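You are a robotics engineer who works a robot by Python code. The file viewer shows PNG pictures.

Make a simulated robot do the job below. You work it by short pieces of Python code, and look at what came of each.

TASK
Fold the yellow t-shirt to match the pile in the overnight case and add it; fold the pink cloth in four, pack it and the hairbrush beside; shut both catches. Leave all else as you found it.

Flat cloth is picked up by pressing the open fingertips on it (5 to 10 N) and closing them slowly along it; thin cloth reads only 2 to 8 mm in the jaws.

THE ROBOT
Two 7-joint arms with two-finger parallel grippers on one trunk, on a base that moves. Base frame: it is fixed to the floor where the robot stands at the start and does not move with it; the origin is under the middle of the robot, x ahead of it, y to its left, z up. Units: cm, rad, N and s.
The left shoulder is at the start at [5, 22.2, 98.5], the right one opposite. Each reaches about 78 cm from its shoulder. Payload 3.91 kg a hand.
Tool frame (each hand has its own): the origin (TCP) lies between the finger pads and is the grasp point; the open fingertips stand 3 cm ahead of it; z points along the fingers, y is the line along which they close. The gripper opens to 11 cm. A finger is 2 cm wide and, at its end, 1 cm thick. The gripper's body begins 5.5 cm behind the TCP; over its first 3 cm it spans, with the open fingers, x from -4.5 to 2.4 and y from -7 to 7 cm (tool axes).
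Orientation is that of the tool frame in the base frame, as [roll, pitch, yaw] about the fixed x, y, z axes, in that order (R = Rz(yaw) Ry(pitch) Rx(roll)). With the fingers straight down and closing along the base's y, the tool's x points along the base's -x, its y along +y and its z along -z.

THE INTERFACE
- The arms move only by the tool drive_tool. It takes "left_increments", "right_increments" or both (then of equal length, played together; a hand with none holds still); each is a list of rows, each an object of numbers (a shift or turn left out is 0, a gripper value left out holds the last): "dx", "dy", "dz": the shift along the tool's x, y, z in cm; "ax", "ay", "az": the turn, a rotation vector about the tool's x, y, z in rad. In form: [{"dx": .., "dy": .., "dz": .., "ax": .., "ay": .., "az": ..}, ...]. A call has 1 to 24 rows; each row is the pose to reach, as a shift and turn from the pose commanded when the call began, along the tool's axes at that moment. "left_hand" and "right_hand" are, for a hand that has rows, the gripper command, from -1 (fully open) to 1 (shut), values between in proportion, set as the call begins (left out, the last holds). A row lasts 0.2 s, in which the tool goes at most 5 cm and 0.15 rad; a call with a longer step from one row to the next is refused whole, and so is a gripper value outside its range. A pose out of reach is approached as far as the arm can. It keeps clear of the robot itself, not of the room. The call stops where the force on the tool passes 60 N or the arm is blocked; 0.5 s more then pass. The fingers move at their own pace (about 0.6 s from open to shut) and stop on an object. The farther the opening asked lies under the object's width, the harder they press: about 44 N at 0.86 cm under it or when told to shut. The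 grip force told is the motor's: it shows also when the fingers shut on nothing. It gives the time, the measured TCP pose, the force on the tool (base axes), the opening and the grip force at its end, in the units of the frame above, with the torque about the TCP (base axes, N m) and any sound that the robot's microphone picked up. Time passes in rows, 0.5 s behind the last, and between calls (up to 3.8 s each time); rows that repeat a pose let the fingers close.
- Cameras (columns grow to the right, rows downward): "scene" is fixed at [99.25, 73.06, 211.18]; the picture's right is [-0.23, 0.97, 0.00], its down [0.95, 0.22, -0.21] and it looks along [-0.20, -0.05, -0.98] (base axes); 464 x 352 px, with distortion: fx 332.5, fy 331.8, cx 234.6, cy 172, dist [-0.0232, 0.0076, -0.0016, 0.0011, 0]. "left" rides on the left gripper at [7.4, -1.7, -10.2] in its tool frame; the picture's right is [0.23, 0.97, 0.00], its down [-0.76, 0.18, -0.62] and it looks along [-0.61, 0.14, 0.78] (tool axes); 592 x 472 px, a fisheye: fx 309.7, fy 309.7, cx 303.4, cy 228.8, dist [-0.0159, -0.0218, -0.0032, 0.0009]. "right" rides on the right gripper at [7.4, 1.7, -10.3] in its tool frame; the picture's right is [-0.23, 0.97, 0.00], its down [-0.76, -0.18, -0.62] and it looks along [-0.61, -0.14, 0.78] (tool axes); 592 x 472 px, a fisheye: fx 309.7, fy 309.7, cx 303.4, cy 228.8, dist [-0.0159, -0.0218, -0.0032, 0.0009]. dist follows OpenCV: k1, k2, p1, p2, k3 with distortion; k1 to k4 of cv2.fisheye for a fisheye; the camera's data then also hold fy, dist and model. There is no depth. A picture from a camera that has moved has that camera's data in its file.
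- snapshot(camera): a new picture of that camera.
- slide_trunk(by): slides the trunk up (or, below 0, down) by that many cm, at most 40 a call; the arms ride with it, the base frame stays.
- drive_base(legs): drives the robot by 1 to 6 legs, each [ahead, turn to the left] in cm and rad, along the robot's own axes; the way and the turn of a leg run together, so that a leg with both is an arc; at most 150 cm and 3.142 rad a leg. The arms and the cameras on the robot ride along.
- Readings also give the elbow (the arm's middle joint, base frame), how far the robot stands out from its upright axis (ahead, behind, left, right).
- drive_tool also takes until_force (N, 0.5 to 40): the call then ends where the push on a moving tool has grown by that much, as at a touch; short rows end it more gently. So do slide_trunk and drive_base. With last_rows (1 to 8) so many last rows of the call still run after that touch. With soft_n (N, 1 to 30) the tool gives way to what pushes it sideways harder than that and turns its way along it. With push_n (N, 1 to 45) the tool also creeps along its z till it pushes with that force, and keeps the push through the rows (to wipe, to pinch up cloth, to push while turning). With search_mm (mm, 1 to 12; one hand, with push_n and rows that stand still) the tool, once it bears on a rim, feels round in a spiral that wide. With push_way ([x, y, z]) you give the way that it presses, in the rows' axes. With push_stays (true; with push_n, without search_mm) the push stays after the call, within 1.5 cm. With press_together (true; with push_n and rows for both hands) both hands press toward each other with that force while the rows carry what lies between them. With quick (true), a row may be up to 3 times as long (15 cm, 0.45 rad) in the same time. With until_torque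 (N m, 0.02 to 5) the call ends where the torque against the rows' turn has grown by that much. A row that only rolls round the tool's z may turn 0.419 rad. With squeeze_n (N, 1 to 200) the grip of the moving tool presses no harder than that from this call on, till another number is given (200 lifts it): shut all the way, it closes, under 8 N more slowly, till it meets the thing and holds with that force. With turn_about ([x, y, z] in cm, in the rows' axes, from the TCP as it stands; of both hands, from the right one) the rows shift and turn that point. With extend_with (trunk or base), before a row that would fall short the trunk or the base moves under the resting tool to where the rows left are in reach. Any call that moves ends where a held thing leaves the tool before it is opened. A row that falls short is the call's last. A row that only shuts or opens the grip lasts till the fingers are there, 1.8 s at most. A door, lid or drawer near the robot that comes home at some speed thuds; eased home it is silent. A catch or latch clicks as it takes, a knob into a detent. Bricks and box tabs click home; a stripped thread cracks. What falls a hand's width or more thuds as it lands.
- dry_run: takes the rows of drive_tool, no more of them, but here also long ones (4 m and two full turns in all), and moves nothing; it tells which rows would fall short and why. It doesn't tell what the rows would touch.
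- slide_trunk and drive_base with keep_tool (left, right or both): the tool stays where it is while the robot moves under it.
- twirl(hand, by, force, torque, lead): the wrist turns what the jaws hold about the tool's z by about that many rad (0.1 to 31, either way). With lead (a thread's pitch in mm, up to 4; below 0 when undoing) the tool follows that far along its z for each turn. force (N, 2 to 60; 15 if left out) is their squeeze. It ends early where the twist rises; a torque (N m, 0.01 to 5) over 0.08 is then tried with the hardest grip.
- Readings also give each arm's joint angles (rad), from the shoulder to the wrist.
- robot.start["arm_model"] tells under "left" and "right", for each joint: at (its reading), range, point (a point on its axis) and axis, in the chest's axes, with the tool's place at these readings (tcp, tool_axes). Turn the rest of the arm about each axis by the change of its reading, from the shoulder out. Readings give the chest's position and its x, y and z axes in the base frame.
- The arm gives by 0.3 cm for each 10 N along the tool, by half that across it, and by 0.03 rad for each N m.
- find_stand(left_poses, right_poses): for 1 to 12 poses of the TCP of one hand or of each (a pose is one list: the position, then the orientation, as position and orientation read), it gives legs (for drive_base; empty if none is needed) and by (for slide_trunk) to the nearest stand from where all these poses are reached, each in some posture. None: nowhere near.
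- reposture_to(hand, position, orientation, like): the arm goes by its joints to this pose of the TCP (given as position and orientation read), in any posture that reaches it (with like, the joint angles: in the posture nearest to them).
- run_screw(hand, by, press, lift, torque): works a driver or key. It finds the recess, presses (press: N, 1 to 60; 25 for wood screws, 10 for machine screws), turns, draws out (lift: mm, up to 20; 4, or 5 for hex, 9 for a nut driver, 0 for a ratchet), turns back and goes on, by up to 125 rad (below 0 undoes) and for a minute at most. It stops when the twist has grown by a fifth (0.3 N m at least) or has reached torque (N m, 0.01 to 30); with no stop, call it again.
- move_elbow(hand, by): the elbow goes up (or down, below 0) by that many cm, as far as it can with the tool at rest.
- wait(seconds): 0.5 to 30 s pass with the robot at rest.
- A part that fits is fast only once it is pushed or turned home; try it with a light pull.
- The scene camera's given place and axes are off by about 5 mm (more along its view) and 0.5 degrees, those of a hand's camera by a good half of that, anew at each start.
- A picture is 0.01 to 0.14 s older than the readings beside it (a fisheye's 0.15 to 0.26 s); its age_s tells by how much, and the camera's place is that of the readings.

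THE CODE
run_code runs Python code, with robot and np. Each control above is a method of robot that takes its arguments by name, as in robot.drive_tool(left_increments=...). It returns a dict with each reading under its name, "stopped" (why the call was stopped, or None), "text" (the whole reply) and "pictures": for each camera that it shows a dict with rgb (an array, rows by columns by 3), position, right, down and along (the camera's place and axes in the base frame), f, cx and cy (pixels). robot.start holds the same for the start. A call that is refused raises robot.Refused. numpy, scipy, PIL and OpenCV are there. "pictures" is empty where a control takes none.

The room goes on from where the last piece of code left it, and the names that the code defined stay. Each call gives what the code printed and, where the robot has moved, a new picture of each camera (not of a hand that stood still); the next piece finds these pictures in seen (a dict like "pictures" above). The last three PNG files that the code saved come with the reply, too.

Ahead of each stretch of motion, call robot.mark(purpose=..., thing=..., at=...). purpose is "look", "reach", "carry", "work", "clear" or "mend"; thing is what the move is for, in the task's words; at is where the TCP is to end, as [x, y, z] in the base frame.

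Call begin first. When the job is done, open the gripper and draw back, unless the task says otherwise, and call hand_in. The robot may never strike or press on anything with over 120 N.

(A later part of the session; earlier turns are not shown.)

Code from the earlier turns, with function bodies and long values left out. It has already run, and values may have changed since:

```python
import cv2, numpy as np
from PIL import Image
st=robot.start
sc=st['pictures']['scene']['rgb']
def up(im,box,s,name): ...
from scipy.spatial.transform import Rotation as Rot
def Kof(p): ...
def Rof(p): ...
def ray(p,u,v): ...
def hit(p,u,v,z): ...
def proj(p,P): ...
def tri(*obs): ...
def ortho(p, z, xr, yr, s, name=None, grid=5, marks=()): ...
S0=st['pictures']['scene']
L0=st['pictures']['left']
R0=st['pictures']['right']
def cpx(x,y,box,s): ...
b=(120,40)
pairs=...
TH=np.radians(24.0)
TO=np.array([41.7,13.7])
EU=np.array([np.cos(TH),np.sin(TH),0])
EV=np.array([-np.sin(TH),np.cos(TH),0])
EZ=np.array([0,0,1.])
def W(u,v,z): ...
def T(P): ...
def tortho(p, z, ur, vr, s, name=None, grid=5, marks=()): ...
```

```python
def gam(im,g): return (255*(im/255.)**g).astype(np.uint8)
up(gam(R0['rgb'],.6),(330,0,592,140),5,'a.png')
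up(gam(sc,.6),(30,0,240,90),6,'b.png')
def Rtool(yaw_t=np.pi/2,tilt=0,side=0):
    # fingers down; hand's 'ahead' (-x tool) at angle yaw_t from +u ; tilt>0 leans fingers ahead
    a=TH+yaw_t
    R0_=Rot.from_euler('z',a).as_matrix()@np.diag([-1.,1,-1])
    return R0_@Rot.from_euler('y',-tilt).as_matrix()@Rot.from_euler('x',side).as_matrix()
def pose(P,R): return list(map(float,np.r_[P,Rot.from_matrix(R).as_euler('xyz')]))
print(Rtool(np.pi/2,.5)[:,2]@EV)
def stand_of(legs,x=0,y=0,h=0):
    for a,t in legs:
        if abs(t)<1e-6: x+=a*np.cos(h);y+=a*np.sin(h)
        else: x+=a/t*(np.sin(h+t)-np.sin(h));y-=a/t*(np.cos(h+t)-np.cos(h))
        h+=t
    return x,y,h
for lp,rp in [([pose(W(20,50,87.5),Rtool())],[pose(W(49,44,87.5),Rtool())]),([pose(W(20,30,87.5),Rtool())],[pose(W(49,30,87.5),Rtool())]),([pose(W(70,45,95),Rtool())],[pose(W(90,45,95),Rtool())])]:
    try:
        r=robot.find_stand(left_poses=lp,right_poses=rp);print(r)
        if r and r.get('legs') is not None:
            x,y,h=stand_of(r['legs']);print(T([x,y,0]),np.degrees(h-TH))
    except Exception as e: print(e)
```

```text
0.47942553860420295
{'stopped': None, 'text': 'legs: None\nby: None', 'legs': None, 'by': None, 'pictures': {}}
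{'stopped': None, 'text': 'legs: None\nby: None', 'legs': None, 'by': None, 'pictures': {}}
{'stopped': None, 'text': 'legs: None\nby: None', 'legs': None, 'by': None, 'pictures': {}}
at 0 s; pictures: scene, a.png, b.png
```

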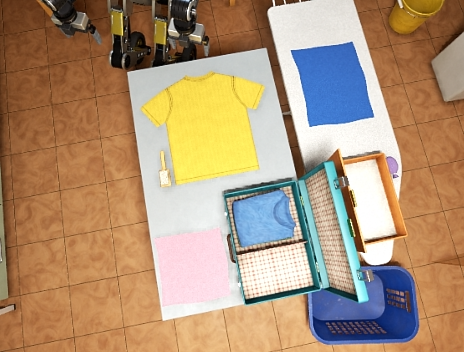

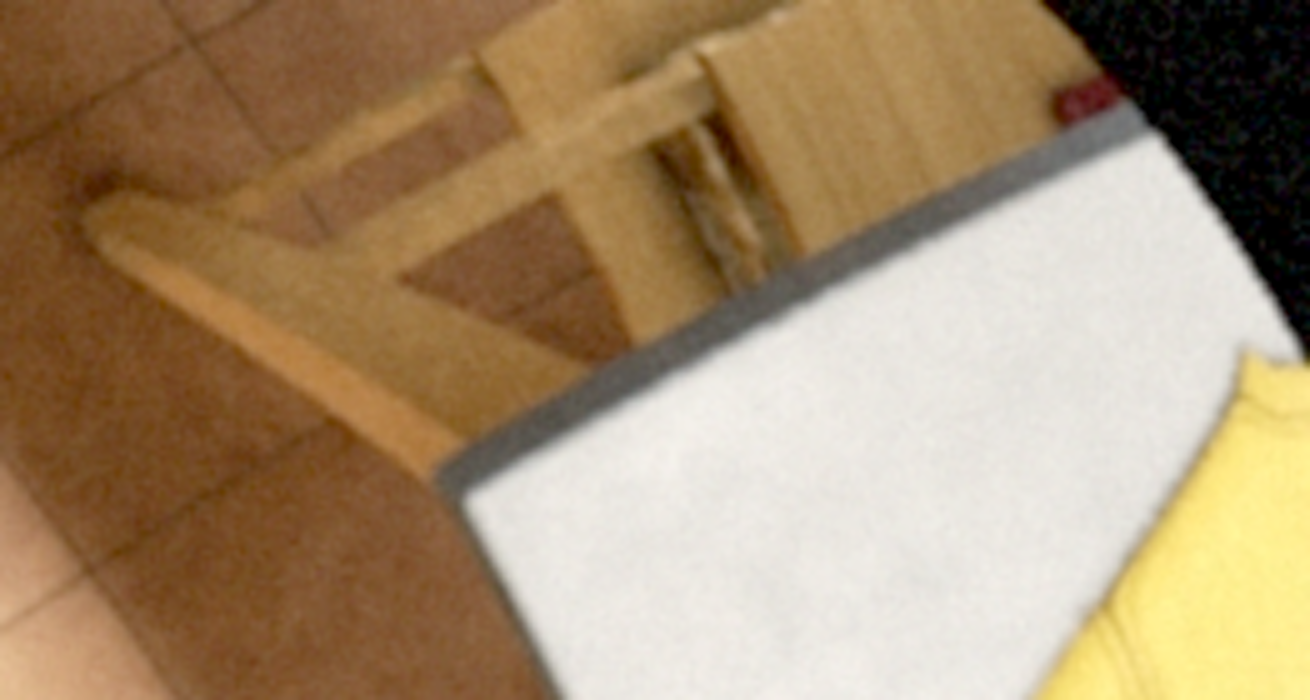

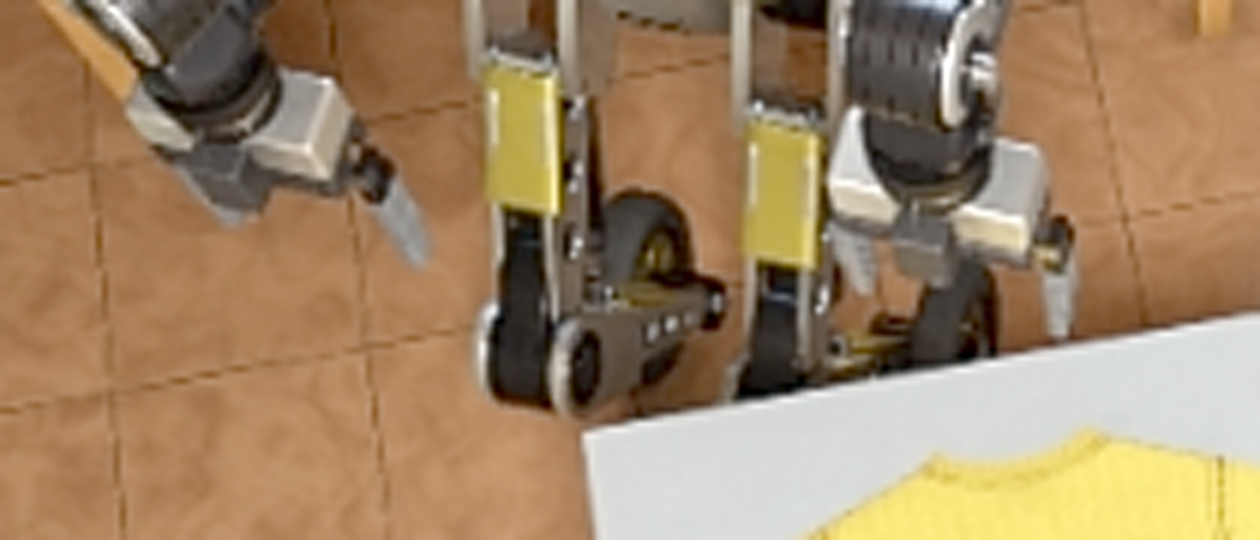

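```python
def hitplane(p,u,v,P0,n):
    o,d=ray(p,u,v); return o+d*((P0-o)@n)/(d@n)
for nm,(a,b_) in {'foot':(85,225),'lowshelf':(480,60),'upshelf':(705,55),'rail1':(240,205),'rail2':(350,260),'legtop':(440,480)}.items():
    print(nm,T(hitplane(R0,*cpx(a,b_,(330,0),5),W(3,0,0),EU)).round(1))
print(T(hit(R0,*cpx(85,225,(330,0),5),0)))
AM=st['arm_model']
def fk(h,q,full=False):
    m=AM[h];R=np.eye(3);t=np.zeros(3);pts=[];axs=[]
    for i in range(7):
        a=np.array(m['axis'][i]);a=a/np.linalg.norm(a);p=np.array(m['point'][i])
        pts.append(R@p+t);axs.append(R@a)
        Ri=Rot.from_rotvec(a*(q[i]-m['at'][i])).as_matrix()
        t=R@(p-Ri@p)+t;R=R@Ri
    P=R@np.array(m['tcp'])+t;Rt=R@np.array(m['tool_axes']).T
    return (P,Rt,np.array(pts),np.array(axs)) if full else (P,Rt)
def ik(h,P,R,q0,it=80,null=0.0):
    rg=np.array(AM[h]['range']);q=np.array(q0,float).copy()
    for k in range(it):
        p,r,pts,axs=fk(h,q,True)
        e=np.r_[(P-p)/30,Rot.from_matrix(R@r.T).as_rotvec()]
        if np.linalg.norm(e)<5e-4: break
        J=np.vstack([np.cross(axs,p-pts).T/30,axs.T])
        w=np.ones(7)
        for _ in range(3):
            Jw=J*w;dq=w*(Jw.T@np.linalg.solve(Jw@Jw.T+2e-3*np.eye(6),e))
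            bad=((q+dq<rg[:,0]+.03)&(dq<0)&(q<rg[:,0]+.04))|((q+dq>rg[:,1]-.03)&(dq>0)&(q>rg[:,1]-.04))
            if not bad.any():break
            w[bad]=0
        n=np.abs(dq).max()
        if n>.25:dq*=.25/n
        q=np.clip(q+dq,rg[:,0]+.03,rg[:,1]-.03)
    p,r=fk(h,q)
    return q,np.linalg.norm(P-p),np.linalg.norm(Rot.from_matrix(R@r.T).as_rotvec())
for h in('left','right'):
    p,r,pts,ax=fk(h,st[h+'_joint angles'],True);print(p,r.round(2),pts.round(1))
    p,r,pts,ax=fk(h,np.zeros(7),True);print('zero',p.round(1),r.round(2),pts.round(1),ax.round(2))
for lp,rp in [([pose(W(40,40,87.5),Rtool(0))],None),([pose(W(30,30,87.5),Rtool(0))],None),([pose(W(50,30,87.5),Rtool(0))],None),(None,[pose(W(40,15,87.5),Rtool(0.5))]),(None,[pose(W(60,15,87.5),Rtool(0.8))])]:
    try:
        kw={}
        if lp:kw['left_poses']=lp
        if rp:kw['right_poses']=rp
        r=robot.find_stand(**kw);print(r['text'])
        if r.get('legs') is not None:
            x,y,h=stand_of(r['legs']);print(T([x,y,0]),np.degrees(h-TH))
    except Exception as e: print(e)
```

```text
foot [3.  1.8 5.2]
lowshelf [ 3.  26.  26.3]
upshelf [ 3.  27.9 50.2]
rail1 [ 3.   7.8 30.5]
rail2 [ 3.   6.8 53.7]
legtop [ 3.   1.2 77.8]
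[3.70872493 2.17640802 0.        ]
[37.22171943 43.11165254  7.77647189] [[-1.  0. -0.]
 [ 0.  1. -0.]
 [ 0. -0. -1.]] [[ 5.  15.8  0. ]
 [ 5.  22.2  0. ]
 [ 5.6 28.7  6.1]
 [ 9.1 43.5 20.5]
 [18.  44.4 23.4]
 [37.2 43.1 26.8]
 [37.2 43.1 21.3]]
zero [  5.   22.2 -77.6] [[-1.  0. -0.]
 [ 0.  1. -0.]
 [ 0. -0. -1.]] [[  5.   15.8   0. ]
 [  5.   22.2   0. ]
 [  5.   22.2  -8.9]
 [  7.   22.2 -29.8]
 [  5.   22.2 -39. ]
 [  5.   22.2 -58.6]
 [  5.   22.2 -64.1]] [[ 0. -1.  0.]
 [ 1.  0. -0.]
 [ 0.  0.  1.]
 [-0. -1.  0.]
 [ 0.  0.  1.]
 [-0. -1.  0.]
 [ 0.  0.  1.]]
[40.33967443  2.63233601  5.01006263] [[-1.  0.  0.]
 [ 0.  1. -0.]
 [-0. -0. -1.]] [[  5.  -15.8   0. ]
 [  5.  -22.2   0. ]
 [ 11.8 -23.    5.7]
 [ 28.  -23.   19. ]
 [ 32.9 -15.3  21.5]
 [ 40.3   2.7  24. ]
 [ 40.3   2.7  18.5]]
zero [  5.  -22.2 -77.6] [[-1.  0. -0.]
 [ 0.  1. -0.]
 [ 0. -0. -1.]] [[  5.  -15.8   0. ]
 [  5.  -22.2   0. ]
 [  5.  -22.2  -8.9]
 [  7.  -22.2 -29.8]
 [  5.  -22.2 -39. ]
 [  5.  -22.2 -58.6]
 [  5.  -22.2 -64.1]] [[ 0. -1.  0.]
 [-1.  0.  0.]
 [-0. -0. -1.]
 [-0. -1.  0.]
 [-0. -0. -1.]
 [-0. -1.  0.]
 [-0. -0. -1.]]
legs: [[0.0, 0.091], [82.84, 0.0], [0.0, -0.091]]
by: 0.0
[ 34.75976882 -22.23209749   0.        ] -24.000000000000004
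legs: [[0.0, 0.785], [10.61, 0.0], [0.0, -1.047]]
by: 0.0
[-33.76033612   8.24368497   0.        ] -39.011494232427566
legs: [[0.0, -0.11], [67.92, 0.0], [0.0, 0.11]]
by: 10.0
[ 14.97317156 -29.82476625   0.        ] -24.000000000000004
legs: [[0.0, 1.107], [16.77, 0.0], [0.0, 0.464]]
by: 10.0
[-30.71330673  15.0957521    0.        ] 66.01166961505233
legs: [[0.0, 0.091], [82.84, 0.0], [0.0, 1.48]]
by: 0.0
[ 34.75976882 -22.23209749   0.        ] 66.01166961505233
at 0 s; pictures: scene
```

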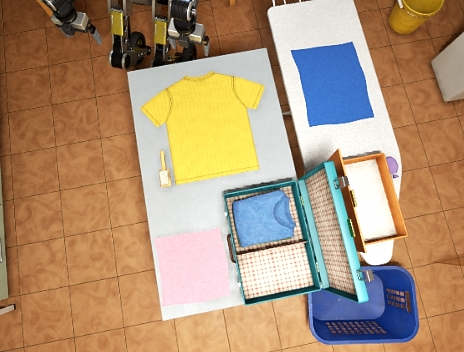

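```python
def fs(lp,rp):
    kw={}
    if lp:kw['left_poses']=lp
    if rp:kw['right_poses']=rp
    r=robot.find_stand(**kw)
    if r.get('legs') is not None:
        x,y,h=stand_of(r['legs'],*CUR);return T([x,y,0]).round(1),round(np.degrees(h-TH)),r['by'],r['legs']
CUR=(0,0,0)
for v in (30,36,40,43,46,50):
    for u in (30,45):
        print(u,v,fs([pose(W(u,v,87.5),Rtool())],None))
for v in (20,30,40,46):
    print(v,fs([pose(W(20,v,87.5),Rtool(tilt=.5))],[pose(W(49,v,87.5),Rtool(tilt=.5))]))
```

```text
30 30 (array([-33.8,   8.2,   0. ]), -39, 0.0, [[0.0, 0.785], [10.61, 0.0], [0.0, -1.047]])
45 30 (array([ 15. , -29.8,   0. ]), -24, 0.0, [[0.0, -0.11], [67.92, 0.0], [0.0, 0.11]])
30 36 (array([-30.7,  15.1,   0. ]), -24, 10.0, [[0.0, 1.107], [16.77, 0.0], [0.0, -1.107]])
45 36 (array([ 24.8, -26.1,   0. ]), -24, 0.0, [[75.0, 0.0]])
30 40 (array([-30.7,  15.1,   0. ]), -39, 0.0, [[0.0, 1.107], [16.77, 0.0], [0.0, -1.368]])
45 40 (array([ 34.8, -22.2,   0. ]), -24, 0.0, [[0.0, 0.091], [82.84, 0.0], [0.0, -0.091]])
30 43 (array([-30.7,  15.1,   0. ]), -39, 0.0, [[0.0, 1.107], [16.77, 0.0], [0.0, -1.368]])
45 43 (array([ 37.8, -15.4,   0. ]), -24, -10.0, [[0.0, 0.18], [83.85, 0.0], [0.0, -0.18]])
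30 46 (array([-30.7,  15.1,   0. ]), -39, 0.0, [[0.0, 1.107], [16.77, 0.0], [0.0, -1.368]])
45 46 (array([ 37.8, -15.4,   0. ]), -24, -10.0, [[0.0, 0.18], [83.85, 0.0], [0.0, -0.18]])
30 50 (array([-30.7,  15.1,   0. ]), -39, 10.0, [[0.0, 1.107], [16.77, 0.0], [0.0, -1.368]])
45 50 (array([ 44.7, -18.4,   0. ]), 6, 0.0, [[0.0, 0.166], [91.24, 0.0], [0.0, 0.358]])
20 (array([ 15. , -29.8,   0. ]), 66, 10.0, [[0.0, -0.11], [67.92, 0.0], [0.0, 1.681]])
30 (array([ 44.7, -18.4,   0. ]), 66, 0.0, [[0.0, 0.166], [91.24, 0.0], [0.0, 1.405]])
40 None
46 None
at 0 s; pictures: scene
```

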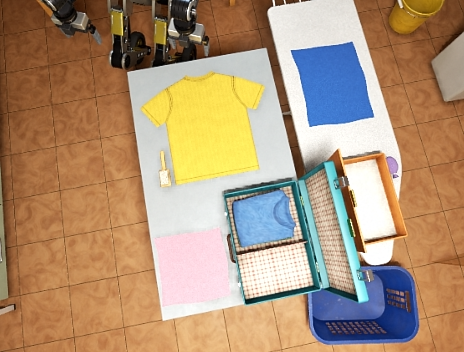

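```python
import warnings;warnings.filterwarnings('ignore')
def Rx(a):return Rot.from_euler('x',a).as_matrix()
def Ry(a):return Rot.from_euler('y',a).as_matrix()
def Rz(a):return Rot.from_euler('z',a).as_matrix()
D=np.radians
RG=np.array(AM['left']['range'])
_q4=np.linspace(0.14,2.51,400);_w=np.array([np.array([2,0,-29.8])+Ry(-a)@np.array([-2,0,-28.8]) for a in _q4]);_d=np.linalg.norm(_w,axis=1)
def aik(h,P,R,sw,br=-1):
    # chest frame; sw: 0 elbow down, 90deg out, 180 up
    s=1 if h=='left' else -1
    S=np.array([5,22.2*s,0]);Wc=P-19*R[:,2];d=Wc-S;L=np.linalg.norm(d)
    if L>_d[0] or L<_d[-1]:return None
    q4=np.interp(-L,-_d,_q4);w=np.array([2,0,-29.8])+Ry(-q4)@np.array([-2,0,-28.8])
    a0=w/np.linalg.norm(w);b0=np.cross([0,1,0],a0)
    a=d/L;dn=np.array([0,0,-1.]);dn=dn-a*(dn@a);dn/=np.linalg.norm(dn);out=np.cross(a,dn)*s
    b=dn*np.cos(sw)+out*np.sin(sw)
    if b0@np.array([2,0,-29.8])<0 and q4>.2:b0=-b0
    Rs=np.c_[a,b,np.cross(a,b)]@np.c_[a0,b0,np.cross(a0,b0)].T
    e=Rot.from_matrix(Rs).as_euler('YXZ');out_=[]
    Rw=(Rs@Ry(-q4)).T@R@np.diag([-1.,1,-1]);f=Rot.from_matrix(Rw).as_euler('ZYZ')
    wr=lambda x:(x+np.pi)%(2*np.pi)-np.pi
    if br>0:f=np.array([f[0]+np.pi,-f[1],f[2]+np.pi])
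    best=None
    for ee in (e,np.array([e[0]+np.pi,np.pi-e[1],e[2]+np.pi])):
        q=wr(np.array([-ee[0],s*ee[1],s*ee[2],q4,s*f[0],-f[1],s*f[2]]))
        m=np.minimum(q-RG[:,0],RG[:,1]-q).min()
        if best is None or m>best[1]:best=(q,m,S+Rs@np.array([2,0,-29.8]),L)
    return best
def tochest(P,R,stand):
    u,v,hd,zc=stand;Rc=Rz(TH+D(hd));return Rc.T@(P-W(u,v,zc)),Rc.T@R
def reach(h,P,R,stand,br=-1,sws=range(50,171,10)):
    p,r=tochest(P,R,stand);o=[(aik(h,p,r,D(s),br),s) for s in sws];o=[(x[1],s,x) for x,s in o if x]
    if not o:return 'far/near %.1f'%np.linalg.norm(p-19*r[:,2]-np.array([5,22.2 if h=='left' else -22.2,0]))
    m,s,x=max(o,key=lambda t:t[0]);ok=[t[1] for t in o if t[0]>.05]
    return 'm%.2f L%.0f sw%s q%s'%(m,x[3],(min(ok),max(ok)) if ok else None,x[0].round(1))
x=aik('left',np.array([37.22,43.12,7.81]),np.diag([-1.,1,-1]),D(135));print(x,fk('left',x[0])[0])
x=aik('right',np.array([37.22,-43.12,7.81]),np.diag([-1.,1,-1]),D(135));print(x,fk('right',x[0])[0])
def RT(yaw=90,tilt=0,side=0):return Rtool(D(yaw),D(tilt),D(side))
def tip(u,v,z,R):return W(u,v,z)-3*R[:,2]
for stand in [(34,-19,88,108.5),(34,-19,88,116),(34,-23,88,108.5)]:
    print(stand)
    for nm,h,u,v,R in [('nearS','left',18,7,RT(0)),('nearS end','left',18,33,RT(0)),('nearH','right',48.5,15,RT(225)),('nearH end','right',48.5,25,RT(135)),('nearH b','right',48.5,15,RT(45)),('nearH b end','right',48.5,25,RT(-45)),
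        ('farS','left',19,51,RT(45,30)),('farS end','left',19,25,RT(-45)),('farH','right',48.5,43,RT(135,30)),('farH end','right',48.5,33,RT(225))]:
        print('  ',nm,reach(h,tip(u,v,84.5,R),R,stand))
```

```text
(array([-0.07075665,  2.52084719, -0.00454855,  1.43166271,  2.52246992,
       -1.61071019, -0.08449704]), np.float64(0.044782809250907274), array([ 8.70835819, 39.54032309, 24.03333674]), np.float64(46.846033983678915)) [37.22199735 43.12258215  7.77396251]
(array([-0.07075665,  2.52084719, -0.00454855,  1.43166271,  2.52246992,
       -1.61071019, -0.08449704]), np.float64(0.044782809250907274), array([  8.70835819, -39.54032309,  24.03333674]), np.float64(46.846033983678915)) [ 37.21018544 -43.11253003   7.80414021]
(34, -19, 88, 108.5)
   nearS far/near 21.2
   nearS end m0.59 L47 sw(60, 130) q[ 1.7  0.6 -1.8  1.4  1.7 -1.4 -0.7]
   nearH m0.34 L31 sw(70, 140) q[ 1.5  0.8 -1.6  2.2  1.5 -1.5 -1. ]
   nearH end m0.60 L41 sw(60, 140) q[ 1.7  0.6 -1.8  1.8  1.6 -1.4  0.3]
   nearH b m0.34 L31 sw(70, 140) q[ 1.5  0.8 -1.6  2.2  1.5 -1.5  2.2]
   nearH b end m0.17 L41 sw(60, 130) q[ 1.5  0.6 -1.6  1.8  1.5 -1.5 -2.8]
   farS m0.63 L57 sw(50, 140) q[ 1.3  0.3 -0.8  0.7  1.2 -1.3 -0.6]
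   farS end m0.61 L39 sw(60, 130) q[ 1.7  0.7 -1.8  1.8  1.6 -1.4 -1.2]
   farH m0.97 L50 sw(50, 130) q[ 1.5  0.6 -1.6  1.2  1.6 -1.  -0.2]
   farH end m0.61 L48 sw(50, 140) q[ 1.8  0.4 -2.   1.3  1.8 -1.3 -1.5]
(34, -19, 88, 116)
   nearS m0.04 L23 swNone q[ 0.5  0.8 -0.9  2.5  1.  -1.9 -0.2]
   nearS end m0.70 L48 sw(50, 130) q[ 1.5  0.6 -1.8  1.4  1.6 -1.3 -0.7]
   nearH m0.40 L32 sw(60, 130) q[ 1.2  0.7 -1.5  2.1  1.2 -1.6 -1. ]
   nearH end m0.72 L42 sw(50, 130) q[ 1.5  0.6 -1.8  1.7  1.5 -1.3  0.3]
   nearH b m0.40 L32 sw(60, 130) q[ 1.2  0.7 -1.5  2.1  1.2 -1.6  2.1]
   nearH b end m0.17 L42 sw(70, 130) q[ 1.7  0.5 -2.   1.7  1.6 -1.2 -2.8]
   farS m0.46 L58 sw(50, 130) q[ 1.2  0.2 -0.8  0.5  1.2 -1.1 -0.7]
   farS end m0.72 L40 sw(50, 130) q[ 1.5  0.7 -1.8  1.8  1.5 -1.3 -1.2]
   farH m0.92 L52 sw(50, 140) q[ 1.3  0.5 -1.6  1.1  1.6 -0.9 -0.2]
   farH end m0.70 L49 sw(50, 140) q[ 1.5  0.4 -1.8  1.3  1.6 -1.3 -1.5]
(34, -23, 88, 108.5)
   nearS m0.12 L25 sw(70, 130) q[ 1.   0.9 -1.1  2.4  1.4 -1.9 -0.1]
   nearS end m0.60 L51 sw(50, 140) q[ 1.7  0.5 -2.   1.2  1.8 -1.3 -0.9]
   nearH m0.50 L35 sw(70, 140) q[ 1.7  0.7 -1.8  2.   1.6 -1.4 -1.1]
   nearH end m0.59 L45 sw(60, 140) q[ 1.8  0.5 -2.   1.6  1.8 -1.3  0.2]
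   nearH b m0.50 L35 sw(70, 140) q[ 1.7  0.7 -1.8  2.   1.6 -1.4  2. ]
   nearH b end m0.05 L45 swNone q[ 1.5  0.6 -1.6  1.6  1.5 -1.5 -3. ]
   farS far/near 60.7
   farS end m0.60 L43 sw(60, 130) q[ 1.7  0.7 -1.8  1.6  1.7 -1.4 -1.4]
   farH m0.82 L54 sw(50, 140) q[ 1.5  0.4 -1.6  0.9  1.7 -1.  -0.4]
   farH end m0.63 L52 sw(50, 140) q[ 1.7  0.3 -1.9  1.1  1.9 -1.4 -1.7]
at 0 s; pictures: none, as the robot has not moved
```

```python
up(gam(sc,.7),(0,0,110,70),10,'a.png')
up(gam(R0['rgb'],.7),(0,0,260,140),5,'b.png')
for z in (0,20,45):print(z,T(hit(S0,52,17,z)).round(0),T(hit(R0,63,10,z)).round(0),T(hit(R0,86,2,z)).round(0),T(hit(R0,207,2,z)).round(0))
```

```text
0 [-105.  -69.   -0.] [-100.  -70.   -0.] [-88. -59.   0.] [-41. -25.   0.]
20 [-88. -60.  20.] [-84. -58.  20.] [-75. -50.  20.] [-36. -22.  20.]
45 [-66. -48.  45.] [-65. -44.  45.] [-58. -38.  45.] [-29. -17.  45.]
at 0 s; pictures: a.png, b.png
```

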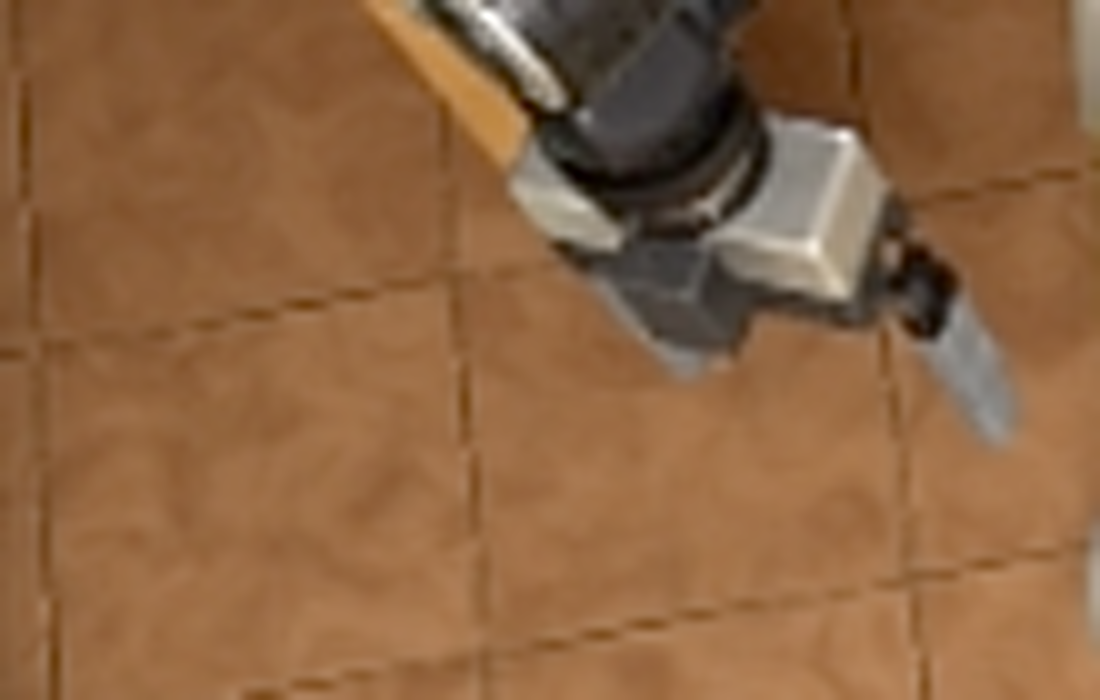

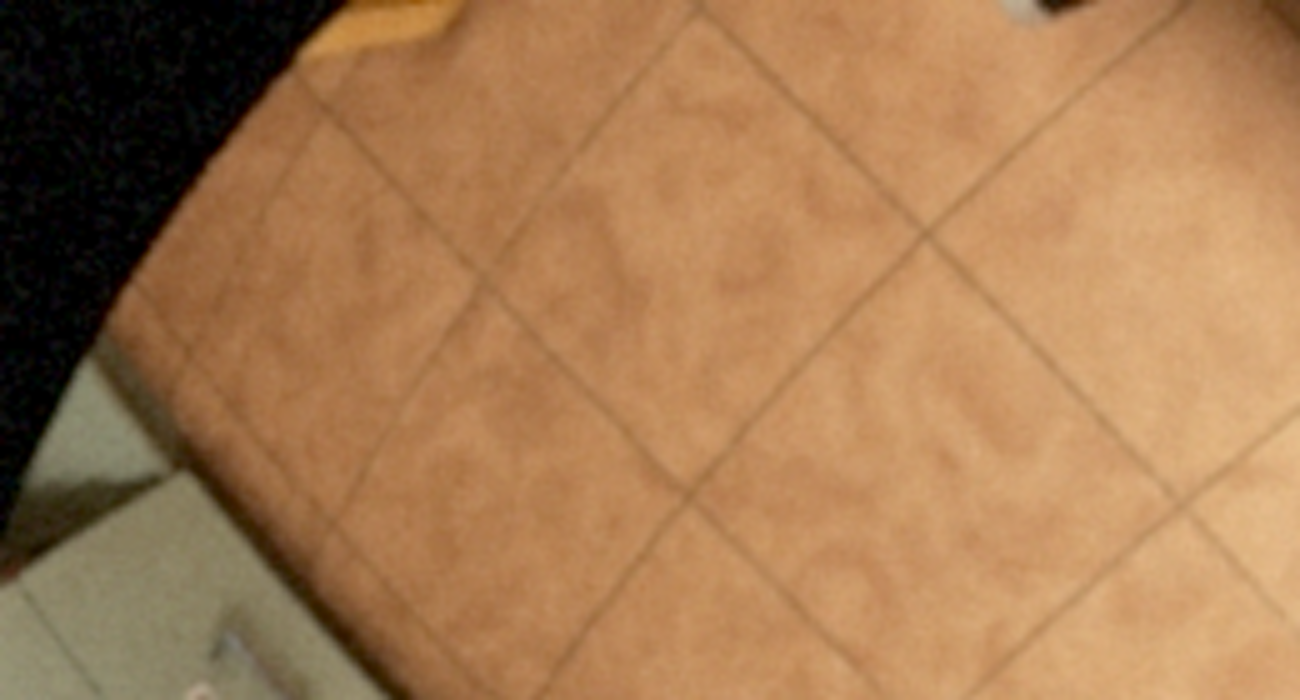

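```python
LAST=dict(st)
def upd(r,show=True):
    global LAST,CUR
    LAST.update({k:v for k,v in r.items() if k!='pictures'})
    x,y,h=LAST['robot x, y, heading'];CUR=(x,y,h)
    if show:
        print('t',r.get('time_s'),'stop:',r.get('stopped'),'| base',T([x,y,0])[:2].round(1),round(np.degrees(h-TH),1),'chest z',LAST['chest position'][2])
        for hd in('left','right'):
            P,R=cur(hd);print(' ',hd,'tips',T(P+3*R[:,2]).round(2),'F',(Rz(-TH)@LAST[hd+'_wrist_force']).round(1),'w',LAST[hd+'_grip_width'],'g',LAST[hd+'_grasp_force'],'elb',T(LAST[hd+'_elbow']).round(0),'q',np.round(LAST[hd+'_joint angles'],2))
        known=('time_s','left_','right_','trunk travel','robot x','stands out','chest ')
        for l in r['text'].split('\n'):
            if l and not l.startswith(known):print('  >',l)
    return r
def cur(h): return np.array(LAST[h+'_position'],float),Rot.from_euler('xyz',LAST[h+'_orientation']).as_matrix()
def stand():
    x,y,h=LAST['robot x, y, heading'];t=T([x,y,0]);return (t[0],t[1],np.degrees(h-TH),LAST['chest position'][2])
upd(st)
u0,v0,h0,_=stand();R_=20;C=np.array([33-R_,-34]);d=C-[u0,v0]
h1=np.arctan2(d[1],d[0])-np.arcsin(R_/np.linalg.norm(d));s=np.sqrt(d@d-R_**2)
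legs=[[0,h1-D(h0)],[s,0],[R_*(np.pi/2-h1),np.pi/2-h1],[8,0]]
legs=[[float(a),float(b)] for a,b in legs]
x,y,h=stand_of(legs,*CUR);print(legs,T([x,y,0]),np.degrees(h-TH))
robot.mark(purpose='reach',thing='yellow t-shirt',at=[float(a) for a in W(25,14,105)])
r=upd(robot.drive_base(legs=legs))
```

```text
t 0.0 stop: None | base [-43.7   4.4] -24.2 chest z 98.52
  left tips [  7.87  28.7  103.33] F [0. 0. 0.] w 11.0 g 0.0 elb [-18.  40. 119.] q [-0.1   2.33  0.25  1.43  2.31 -1.74  0.07]
  right tips [ -5.76  -9.5  100.55] F [0. 0. 0.] w 11.0 g 0.0 elb [-27. -28. 118.] q [ 2.27  0.09 -1.72  1.28 -0.88  1.7  -1.96]
[[0.0, -0.4687920868978466], [65.5482859613528, 0.0], [49.249348683427655, 2.4624674341713826], [8.0, 0.0]] [ 33. -26.   0.] 90.00000000000003
t 11.8 stop: None | base [ 32.2 -24.1] 94.0 chest z 98.51
  left tips [-13.45  10.17 103.34] F [-1.5 -0.5  1.3] w 11.0 g 0.0 elb [-12. -18. 119.] q [-0.1   2.33  0.25  1.43  2.31 -1.75  0.07]
  right tips [ 26.71  15.9  100.54] F [ 1.1  0.3 -0.1] w 11.0 g 0.1 elb [ 53.   5. 118.] q [ 2.27  0.09 -1.72  1.28 -0.88  1.7  -1.96]
  > cut short: leg 3
at 12 s; pictures: scene, right, left
```

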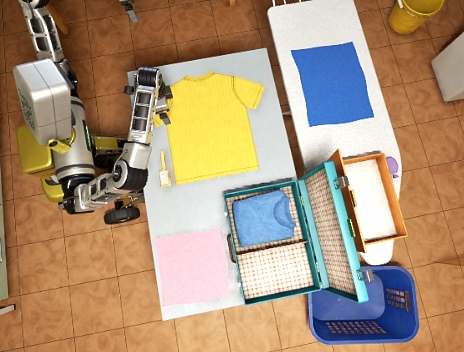

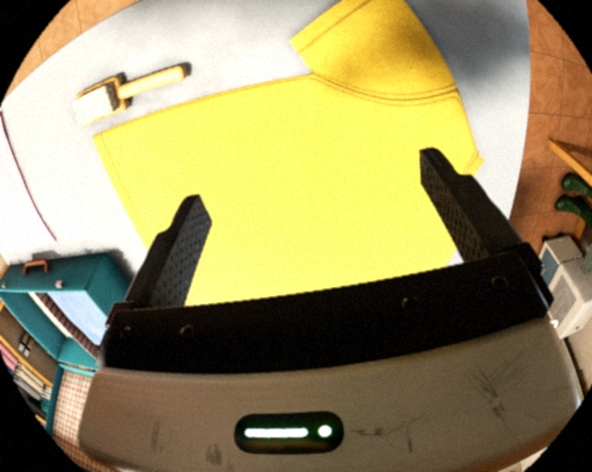

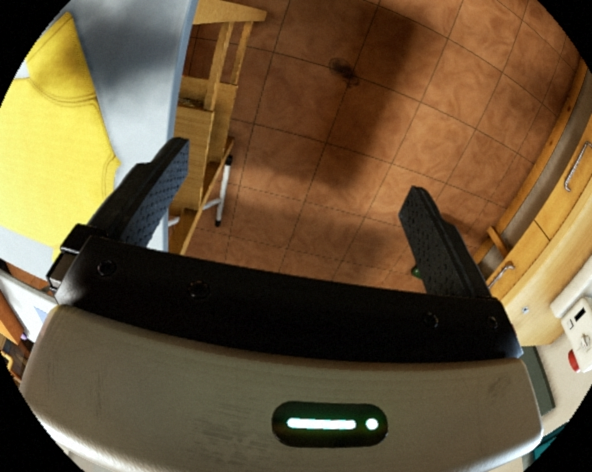

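```python
print(r['text']);print({k:v for k,v in r.items() if k not in('text','pictures')}.keys())
S1=seen['scene'];R1=seen['right'];L1=seen['left']
up(gam(S1['rgb'],.8),(0,20,200,240),5,'a.png')
tortho(R1,84.5,(-5,75),(-5,45),15,'b.png')
up(R1['rgb'],(0,0,592,472),2,'c.png')
```

```text
time_s: 11.8
left_position: [25.27, 17.52, 106.34]
left_orientation: [3.142, 0.0, -1.086]
left_wrist_force: [-1.2, -1.1, 1.3]
left_moment: [0.19, -0.07, 0.02]
left_grip_width: 11.0
left_grasp_force: 0.0
left_joint angles: [-0.105, 2.328, 0.25, 1.429, 2.313, -1.747, 0.066]
left_elbow: [38.1, -7.6, 119.0]
right_position: [59.63, 39.08, 103.54]
right_orientation: [-3.14, 0.002, -1.086]
right_wrist_force: [0.9, 0.7, -0.1]
right_moment: [-0.22, 0.18, 0.0]
right_grip_width: 11.0
right_grasp_force: 0.1
right_joint angles: [2.271, 0.091, -1.721, 1.276, -0.883, 1.703, -1.963]
right_elbow: [88.0, 40.1, 117.5]
trunk travel left (down, up): [-22.7, 25.5]
robot x, y, heading: [80.89, 4.79, 2.059]
stands out: [45.0, 29.0, 50.0, 29.0]
chest position: [80.79, 4.68, 98.51]
chest axes: [[-0.4663, 0.8846, -0.0003], [-0.8846, -0.4663, 0.0], [-0.0001, 0.0002, 1.0]]
cut short: leg 3
dict_keys(['stopped', 'time_s', 'left_position', 'left_orientation', 'left_wrist_force', 'left_moment', 'left_grip_width', 'left_grasp_force', 'left_joint angles', 'left_elbow', 'right_position', 'right_orientation', 'right_wrist_force', 'right_moment', 'right_grip_width', 'right_grasp_force', 'right_joint angles', 'right_elbow', 'trunk travel left (down, up)', 'robot x, y, heading', 'stands out', 'chest position', 'chest axes', 'cut short'])
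at 12 s; pictures: a.png, b.png, c.png
```

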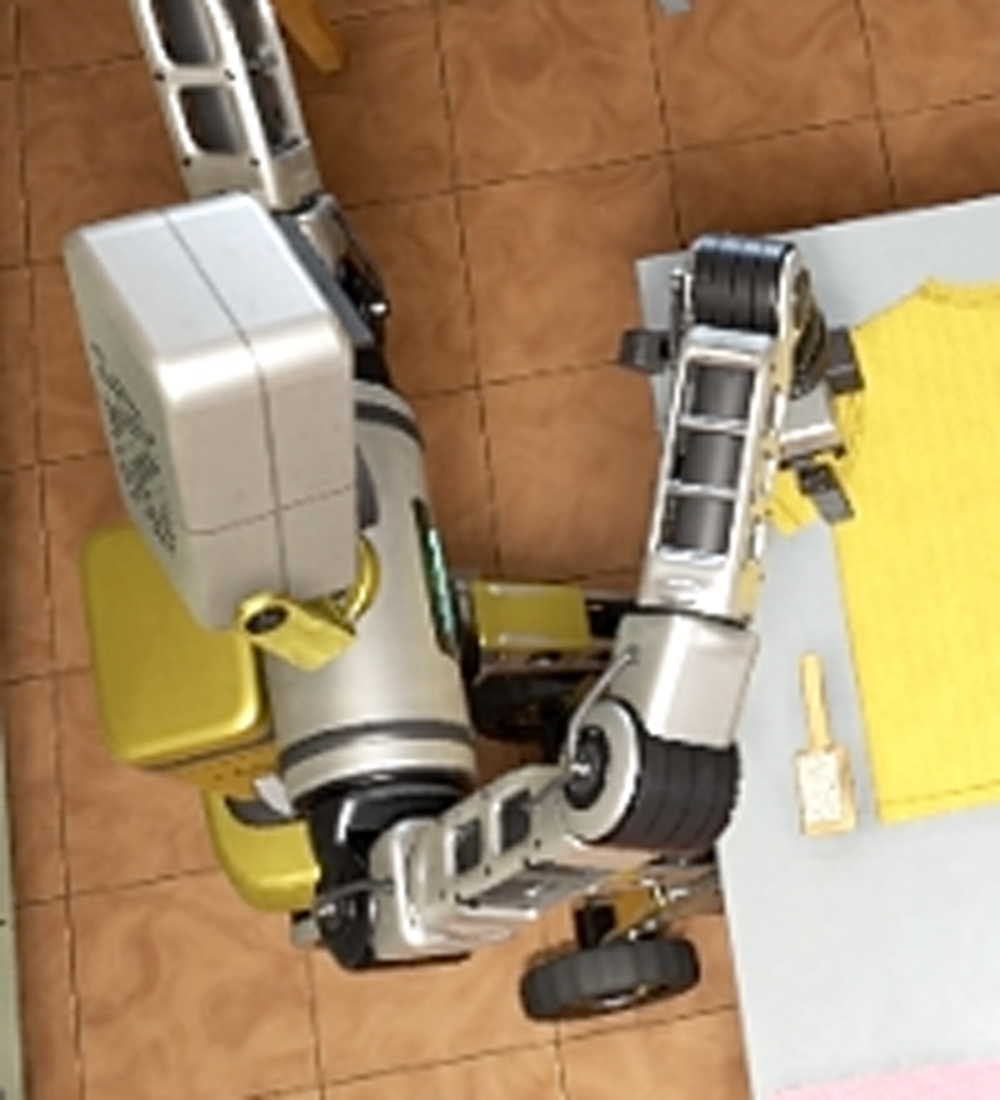

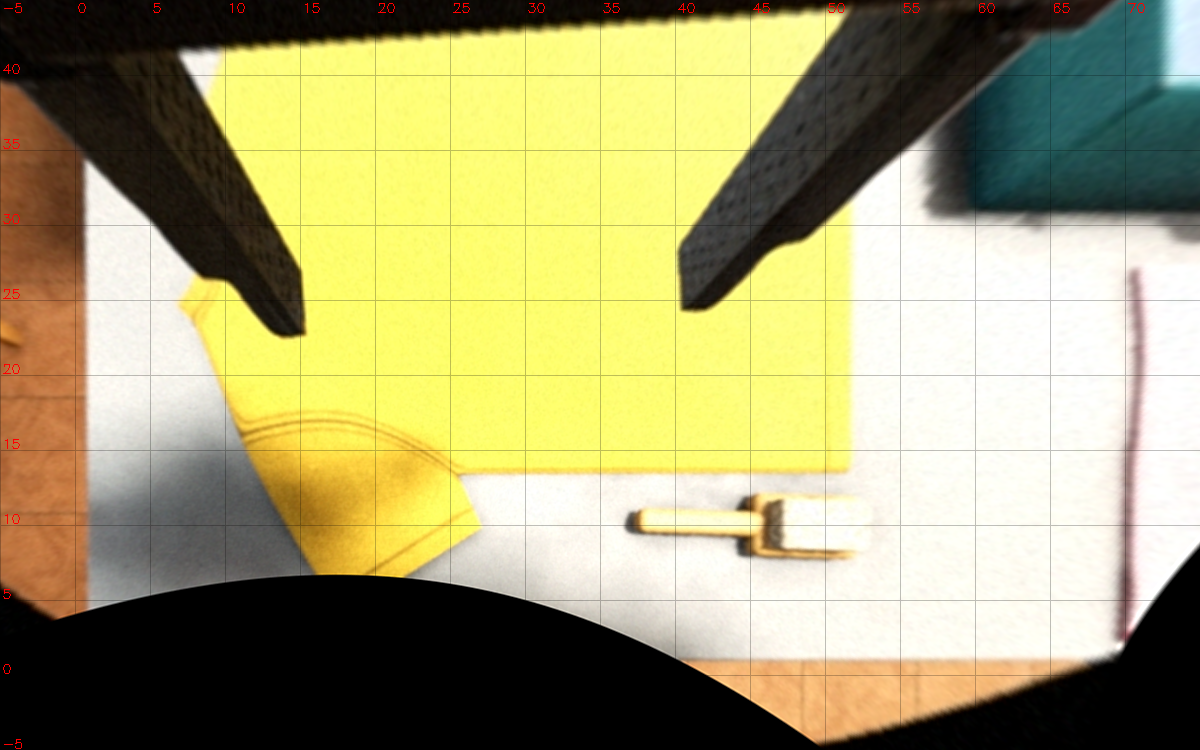

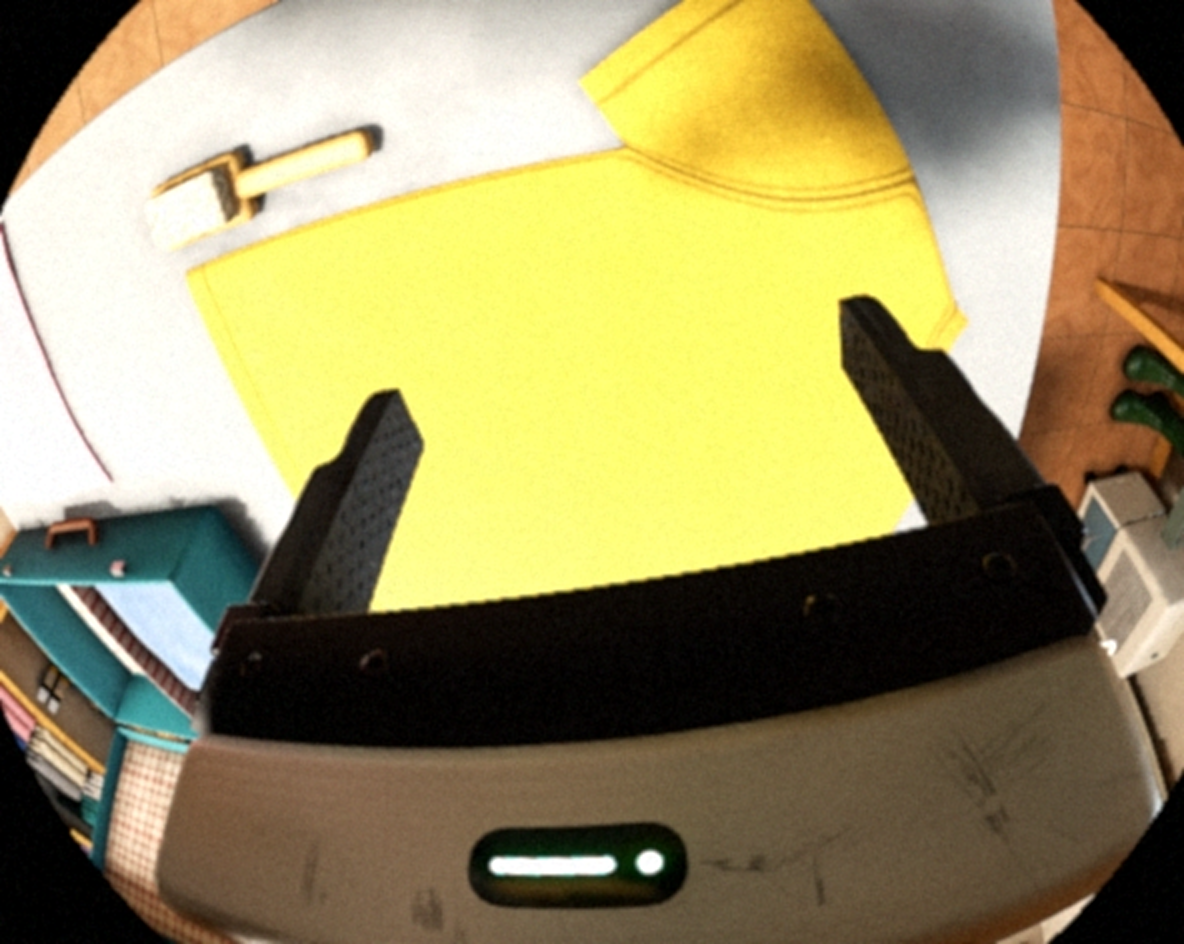

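```python
from scipy.spatial.transform import Slerp
from scipy.interpolate import PchipInterpolator
SOFF=0.4*EU+1.0*EV
def scn(p=None):
    p=dict(p or seen['scene']);p['position']=np.array(p['position'])+SOFF;return p
def G(w):return float(np.clip(1-2*w/11,-1,1))
def mark(purpose,thing,P):robot.mark(purpose=purpose,thing=thing,at=[round(float(a),1) for a in P])
def torows(h,poses):
    P0,R0=cur(h);o=[]
    for P,R in poses:
        d=R0.T@(P-P0);a=Rot.from_matrix(R0.T@R).as_rotvec()
        o.append(dict(zip(('dx','dy','dz','ax','ay','az'),[round(float(x),4) for x in np.r_[d,a]])))
    return o
def ease(n,a=.25):
    t=np.linspace(0,1,401);v=np.minimum(1,np.minimum(t,1-t)/a+.08);s=np.r_[0,np.cumsum((v[1:]+v[:-1])/2)];s/=s[-1]
    return np.interp(np.arange(1,n+1)/n,t,s)
def curve(h,wps,ts=None):
    # wps: (tip position in base, R); the curve runs on the fingertips
    P0,R0=cur(h);Ps=np.array([P0+3*R0[:,2]]+[w[0] for w in wps]);Rs=Rot.from_matrix([R0]+[w[1] for w in wps])
    if ts is None:
        dl=np.maximum(np.linalg.norm(np.diff(Ps,axis=0),axis=1),(Rs[1:]*Rs[:-1].inv()).magnitude()*25)+1e-3;ts=np.cumsum(dl)/dl.sum()
    ts=np.r_[0,ts];f=PchipInterpolator(ts,Ps);g=Slerp(ts,Rs)
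    def c(s):
        s=min(max(s,0),ts[-1]);R=g(s).as_matrix();return f(s)-3*R[:,2],R
    return c
def plan(cs,vmax=4.,wmax=.135,nmin=2):
    for n in range(nmin,120):
        ss=ease(n);out={h:[c(s) for s in ss] for h,c in cs.items()};ok=True
        for h,ps in out.items():
            al=[cur(h)]+ps
            for (p,r_),(p2,r2) in zip(al[:-1],al[1:]):
                if np.linalg.norm(p2-p)>vmax or Rot.from_matrix(r_.T@r2).magnitude()>wmax:ok=False;break
            if not ok:break
        if ok:return out
def run(out,gl=None,gr=None,dry=False,hold=0,show=True,**kw):
    out={h:ps+[ps[-1]]*hold for h,ps in out.items()}
    n=len(next(iter(out.values())));k=int(np.ceil(n/24));r=None
    if dry:
        idx=np.unique(np.linspace(0,n-1,min(n,24)).round().astype(int))
        r=robot.dry_run(**{h+'_increments':torows(h,[ps[i] for i in idx]) for h,ps in out.items()});print(n,'rows:',r['text']);return r
    for j,part in enumerate(np.array_split(np.arange(n),k)):
        a={h+'_increments':torows(h,[ps[i] for i in part]) for h,ps in out.items()}
        if gl is not None and 'left' in out:a['left_hand']=G(gl)
        if gr is not None and 'right' in out:a['right_hand']=G(gr)
        r=upd(robot.drive_tool(**a,**kw),show=show and j==k-1)
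        if r['stopped']:
            if not(show and j==k-1):upd(r)
            break
    return r
def go(L=None,R=None,vmax=4.,wmax=.135,ts=None,nmin=2,**kw):
    cs={}
    if L:cs['left']=curve('left',L,ts)
    if R:cs['right']=curve('right',R,ts)
    return run(plan(cs,vmax,wmax,nmin),**kw)
def dirv(a):return np.array([np.cos(D(a)),np.sin(D(a))])
ZT=84.4
nS=np.array([17.7,4.2])+dirv(76)*(1.7+2.0); nH=np.array([51.6,13.5])+dirv(135)*(1.6+1.8)
print(nS,nH)
sd=stand()[:3]+(108.5,)
for nm,h,u,v,R,br in [('S','left',*nS,RT(-14),-1),('Se','left',18.6,31,RT(14),-1),('H','right',*nH,RT(45),1),('He','right',49,24,RT(-45),1)]:print(nm,reach(h,tip(u,v,ZT,R),R,sd,br))
go(L=[(W(*nS,ZT+4),RT(-14))],R=[(W(*nH,ZT+6),RT(45))],dry=True)
```

```text
[18.59511101  7.79009419] [49.19583694 15.90416306]
S m0.30 L30 sw(70, 140) q[ 1.3  0.7 -1.4  2.2  1.4 -1.7 -0.4]
Se m0.63 L52 sw(50, 140) q[ 1.7  0.3 -1.9  1.1  1.9 -1.4 -0.6]
H m0.46 L34 sw(70, 130) q[ 1.5  0.9 -1.6  2.  -1.6  1.5 -1.2]
He m0.60 L42 sw(60, 130) q[ 1.7  0.8 -1.8  1.7 -1.5  1.4  0.2]
18 rows: every row is in reach
at 12 s; pictures: scene
```

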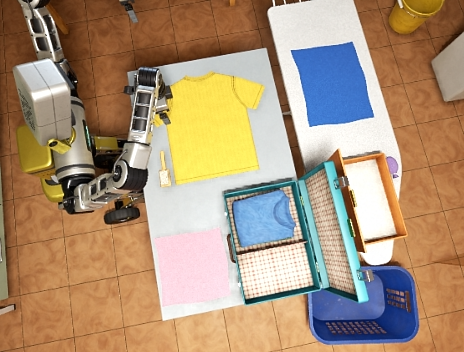

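```python
mark('reach','yellow t-shirt',W(*nS,ZT+7))
upd(robot.slide_trunk(by=10,keep_tool='both'),show=False)
r=go(L=[(W(*nS,ZT+3.5),RT(-14))],R=[(W(*nH,ZT+4.5),RT(45))],gl=4.0,gr=3.6)
```

```text
t 18.0 stop: None | base [ 32.2 -24. ] 94.0 chest z 108.5
  left tips [18.59  7.84 87.98] F [-1.7  0.4  1.2] w 3.98 g 0.1 elb [ -7.   1. 122.] q [-0.99  2.56  1.01  2.21  1.85 -1.13 -0.45]
  right tips [49.23 15.91 88.98] F [-1.3 -0.5  1.6] w 3.6 g 0.1 elb [ 73.   2. 119.] q [ 2.14  0.82 -2.17  2.04 -1.29  1.27 -1.23]
  > left joints allow a turn about the tool's z of: [2.443, -3.316]
  > right joints allow a turn about the tool's z of: [4.363, -1.745]
at 18 s; pictures: scene, right, left
```

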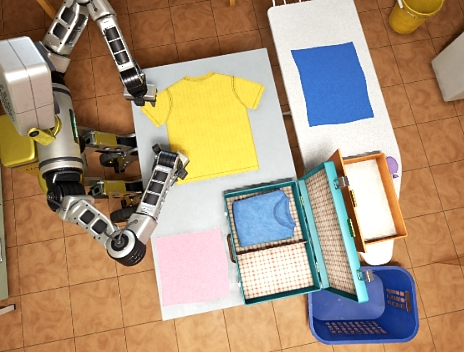

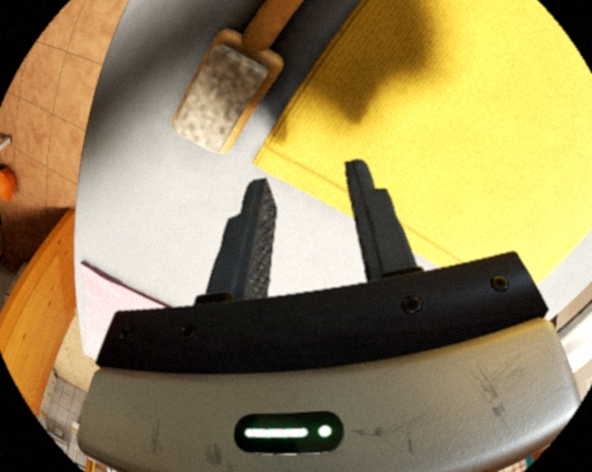

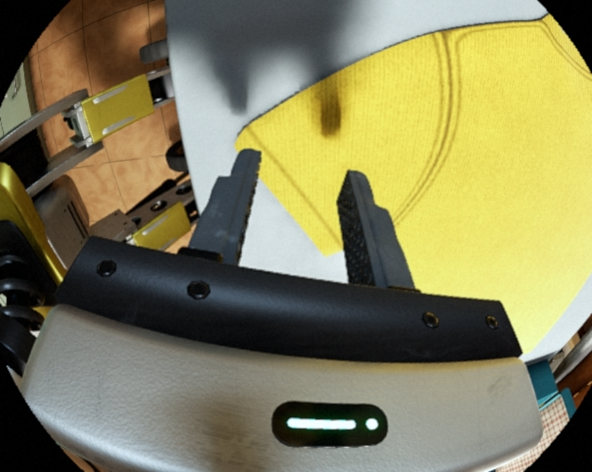

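```python
L2=seen['left'];R2=seen['right']
def feet(h,z=None,w=None,P=None,R=None):
    if P is None:P,R=cur(h);P=P+3*R[:,2]
    w=LAST[h+'_grip_width'] if w is None else w
    return [T(P+R[:,0]*a+R[:,1]*s*(w/2+b))[:2] for s in(-1,1) for a in(-1,1) for b in(0,1)]
tortho(L2,84.5,(5,35),(-2,26),30,'a.png',grid=2,marks=feet('left'))
tortho(R2,84.5,(34,62),(2,28),30,'b.png',grid=2,marks=feet('right'))
print(tri((R2,253,163),(R1,94,135)),tri((L2,321,255),(R1,290,41)))
```

```text
(array([84.48, 48.01, 82.4 ]), [0.0, 0.0]) (array([62.5 , 33.36, 84.36]), [0.45, 0.45])
at 18 s; pictures: a.png, b.png
```

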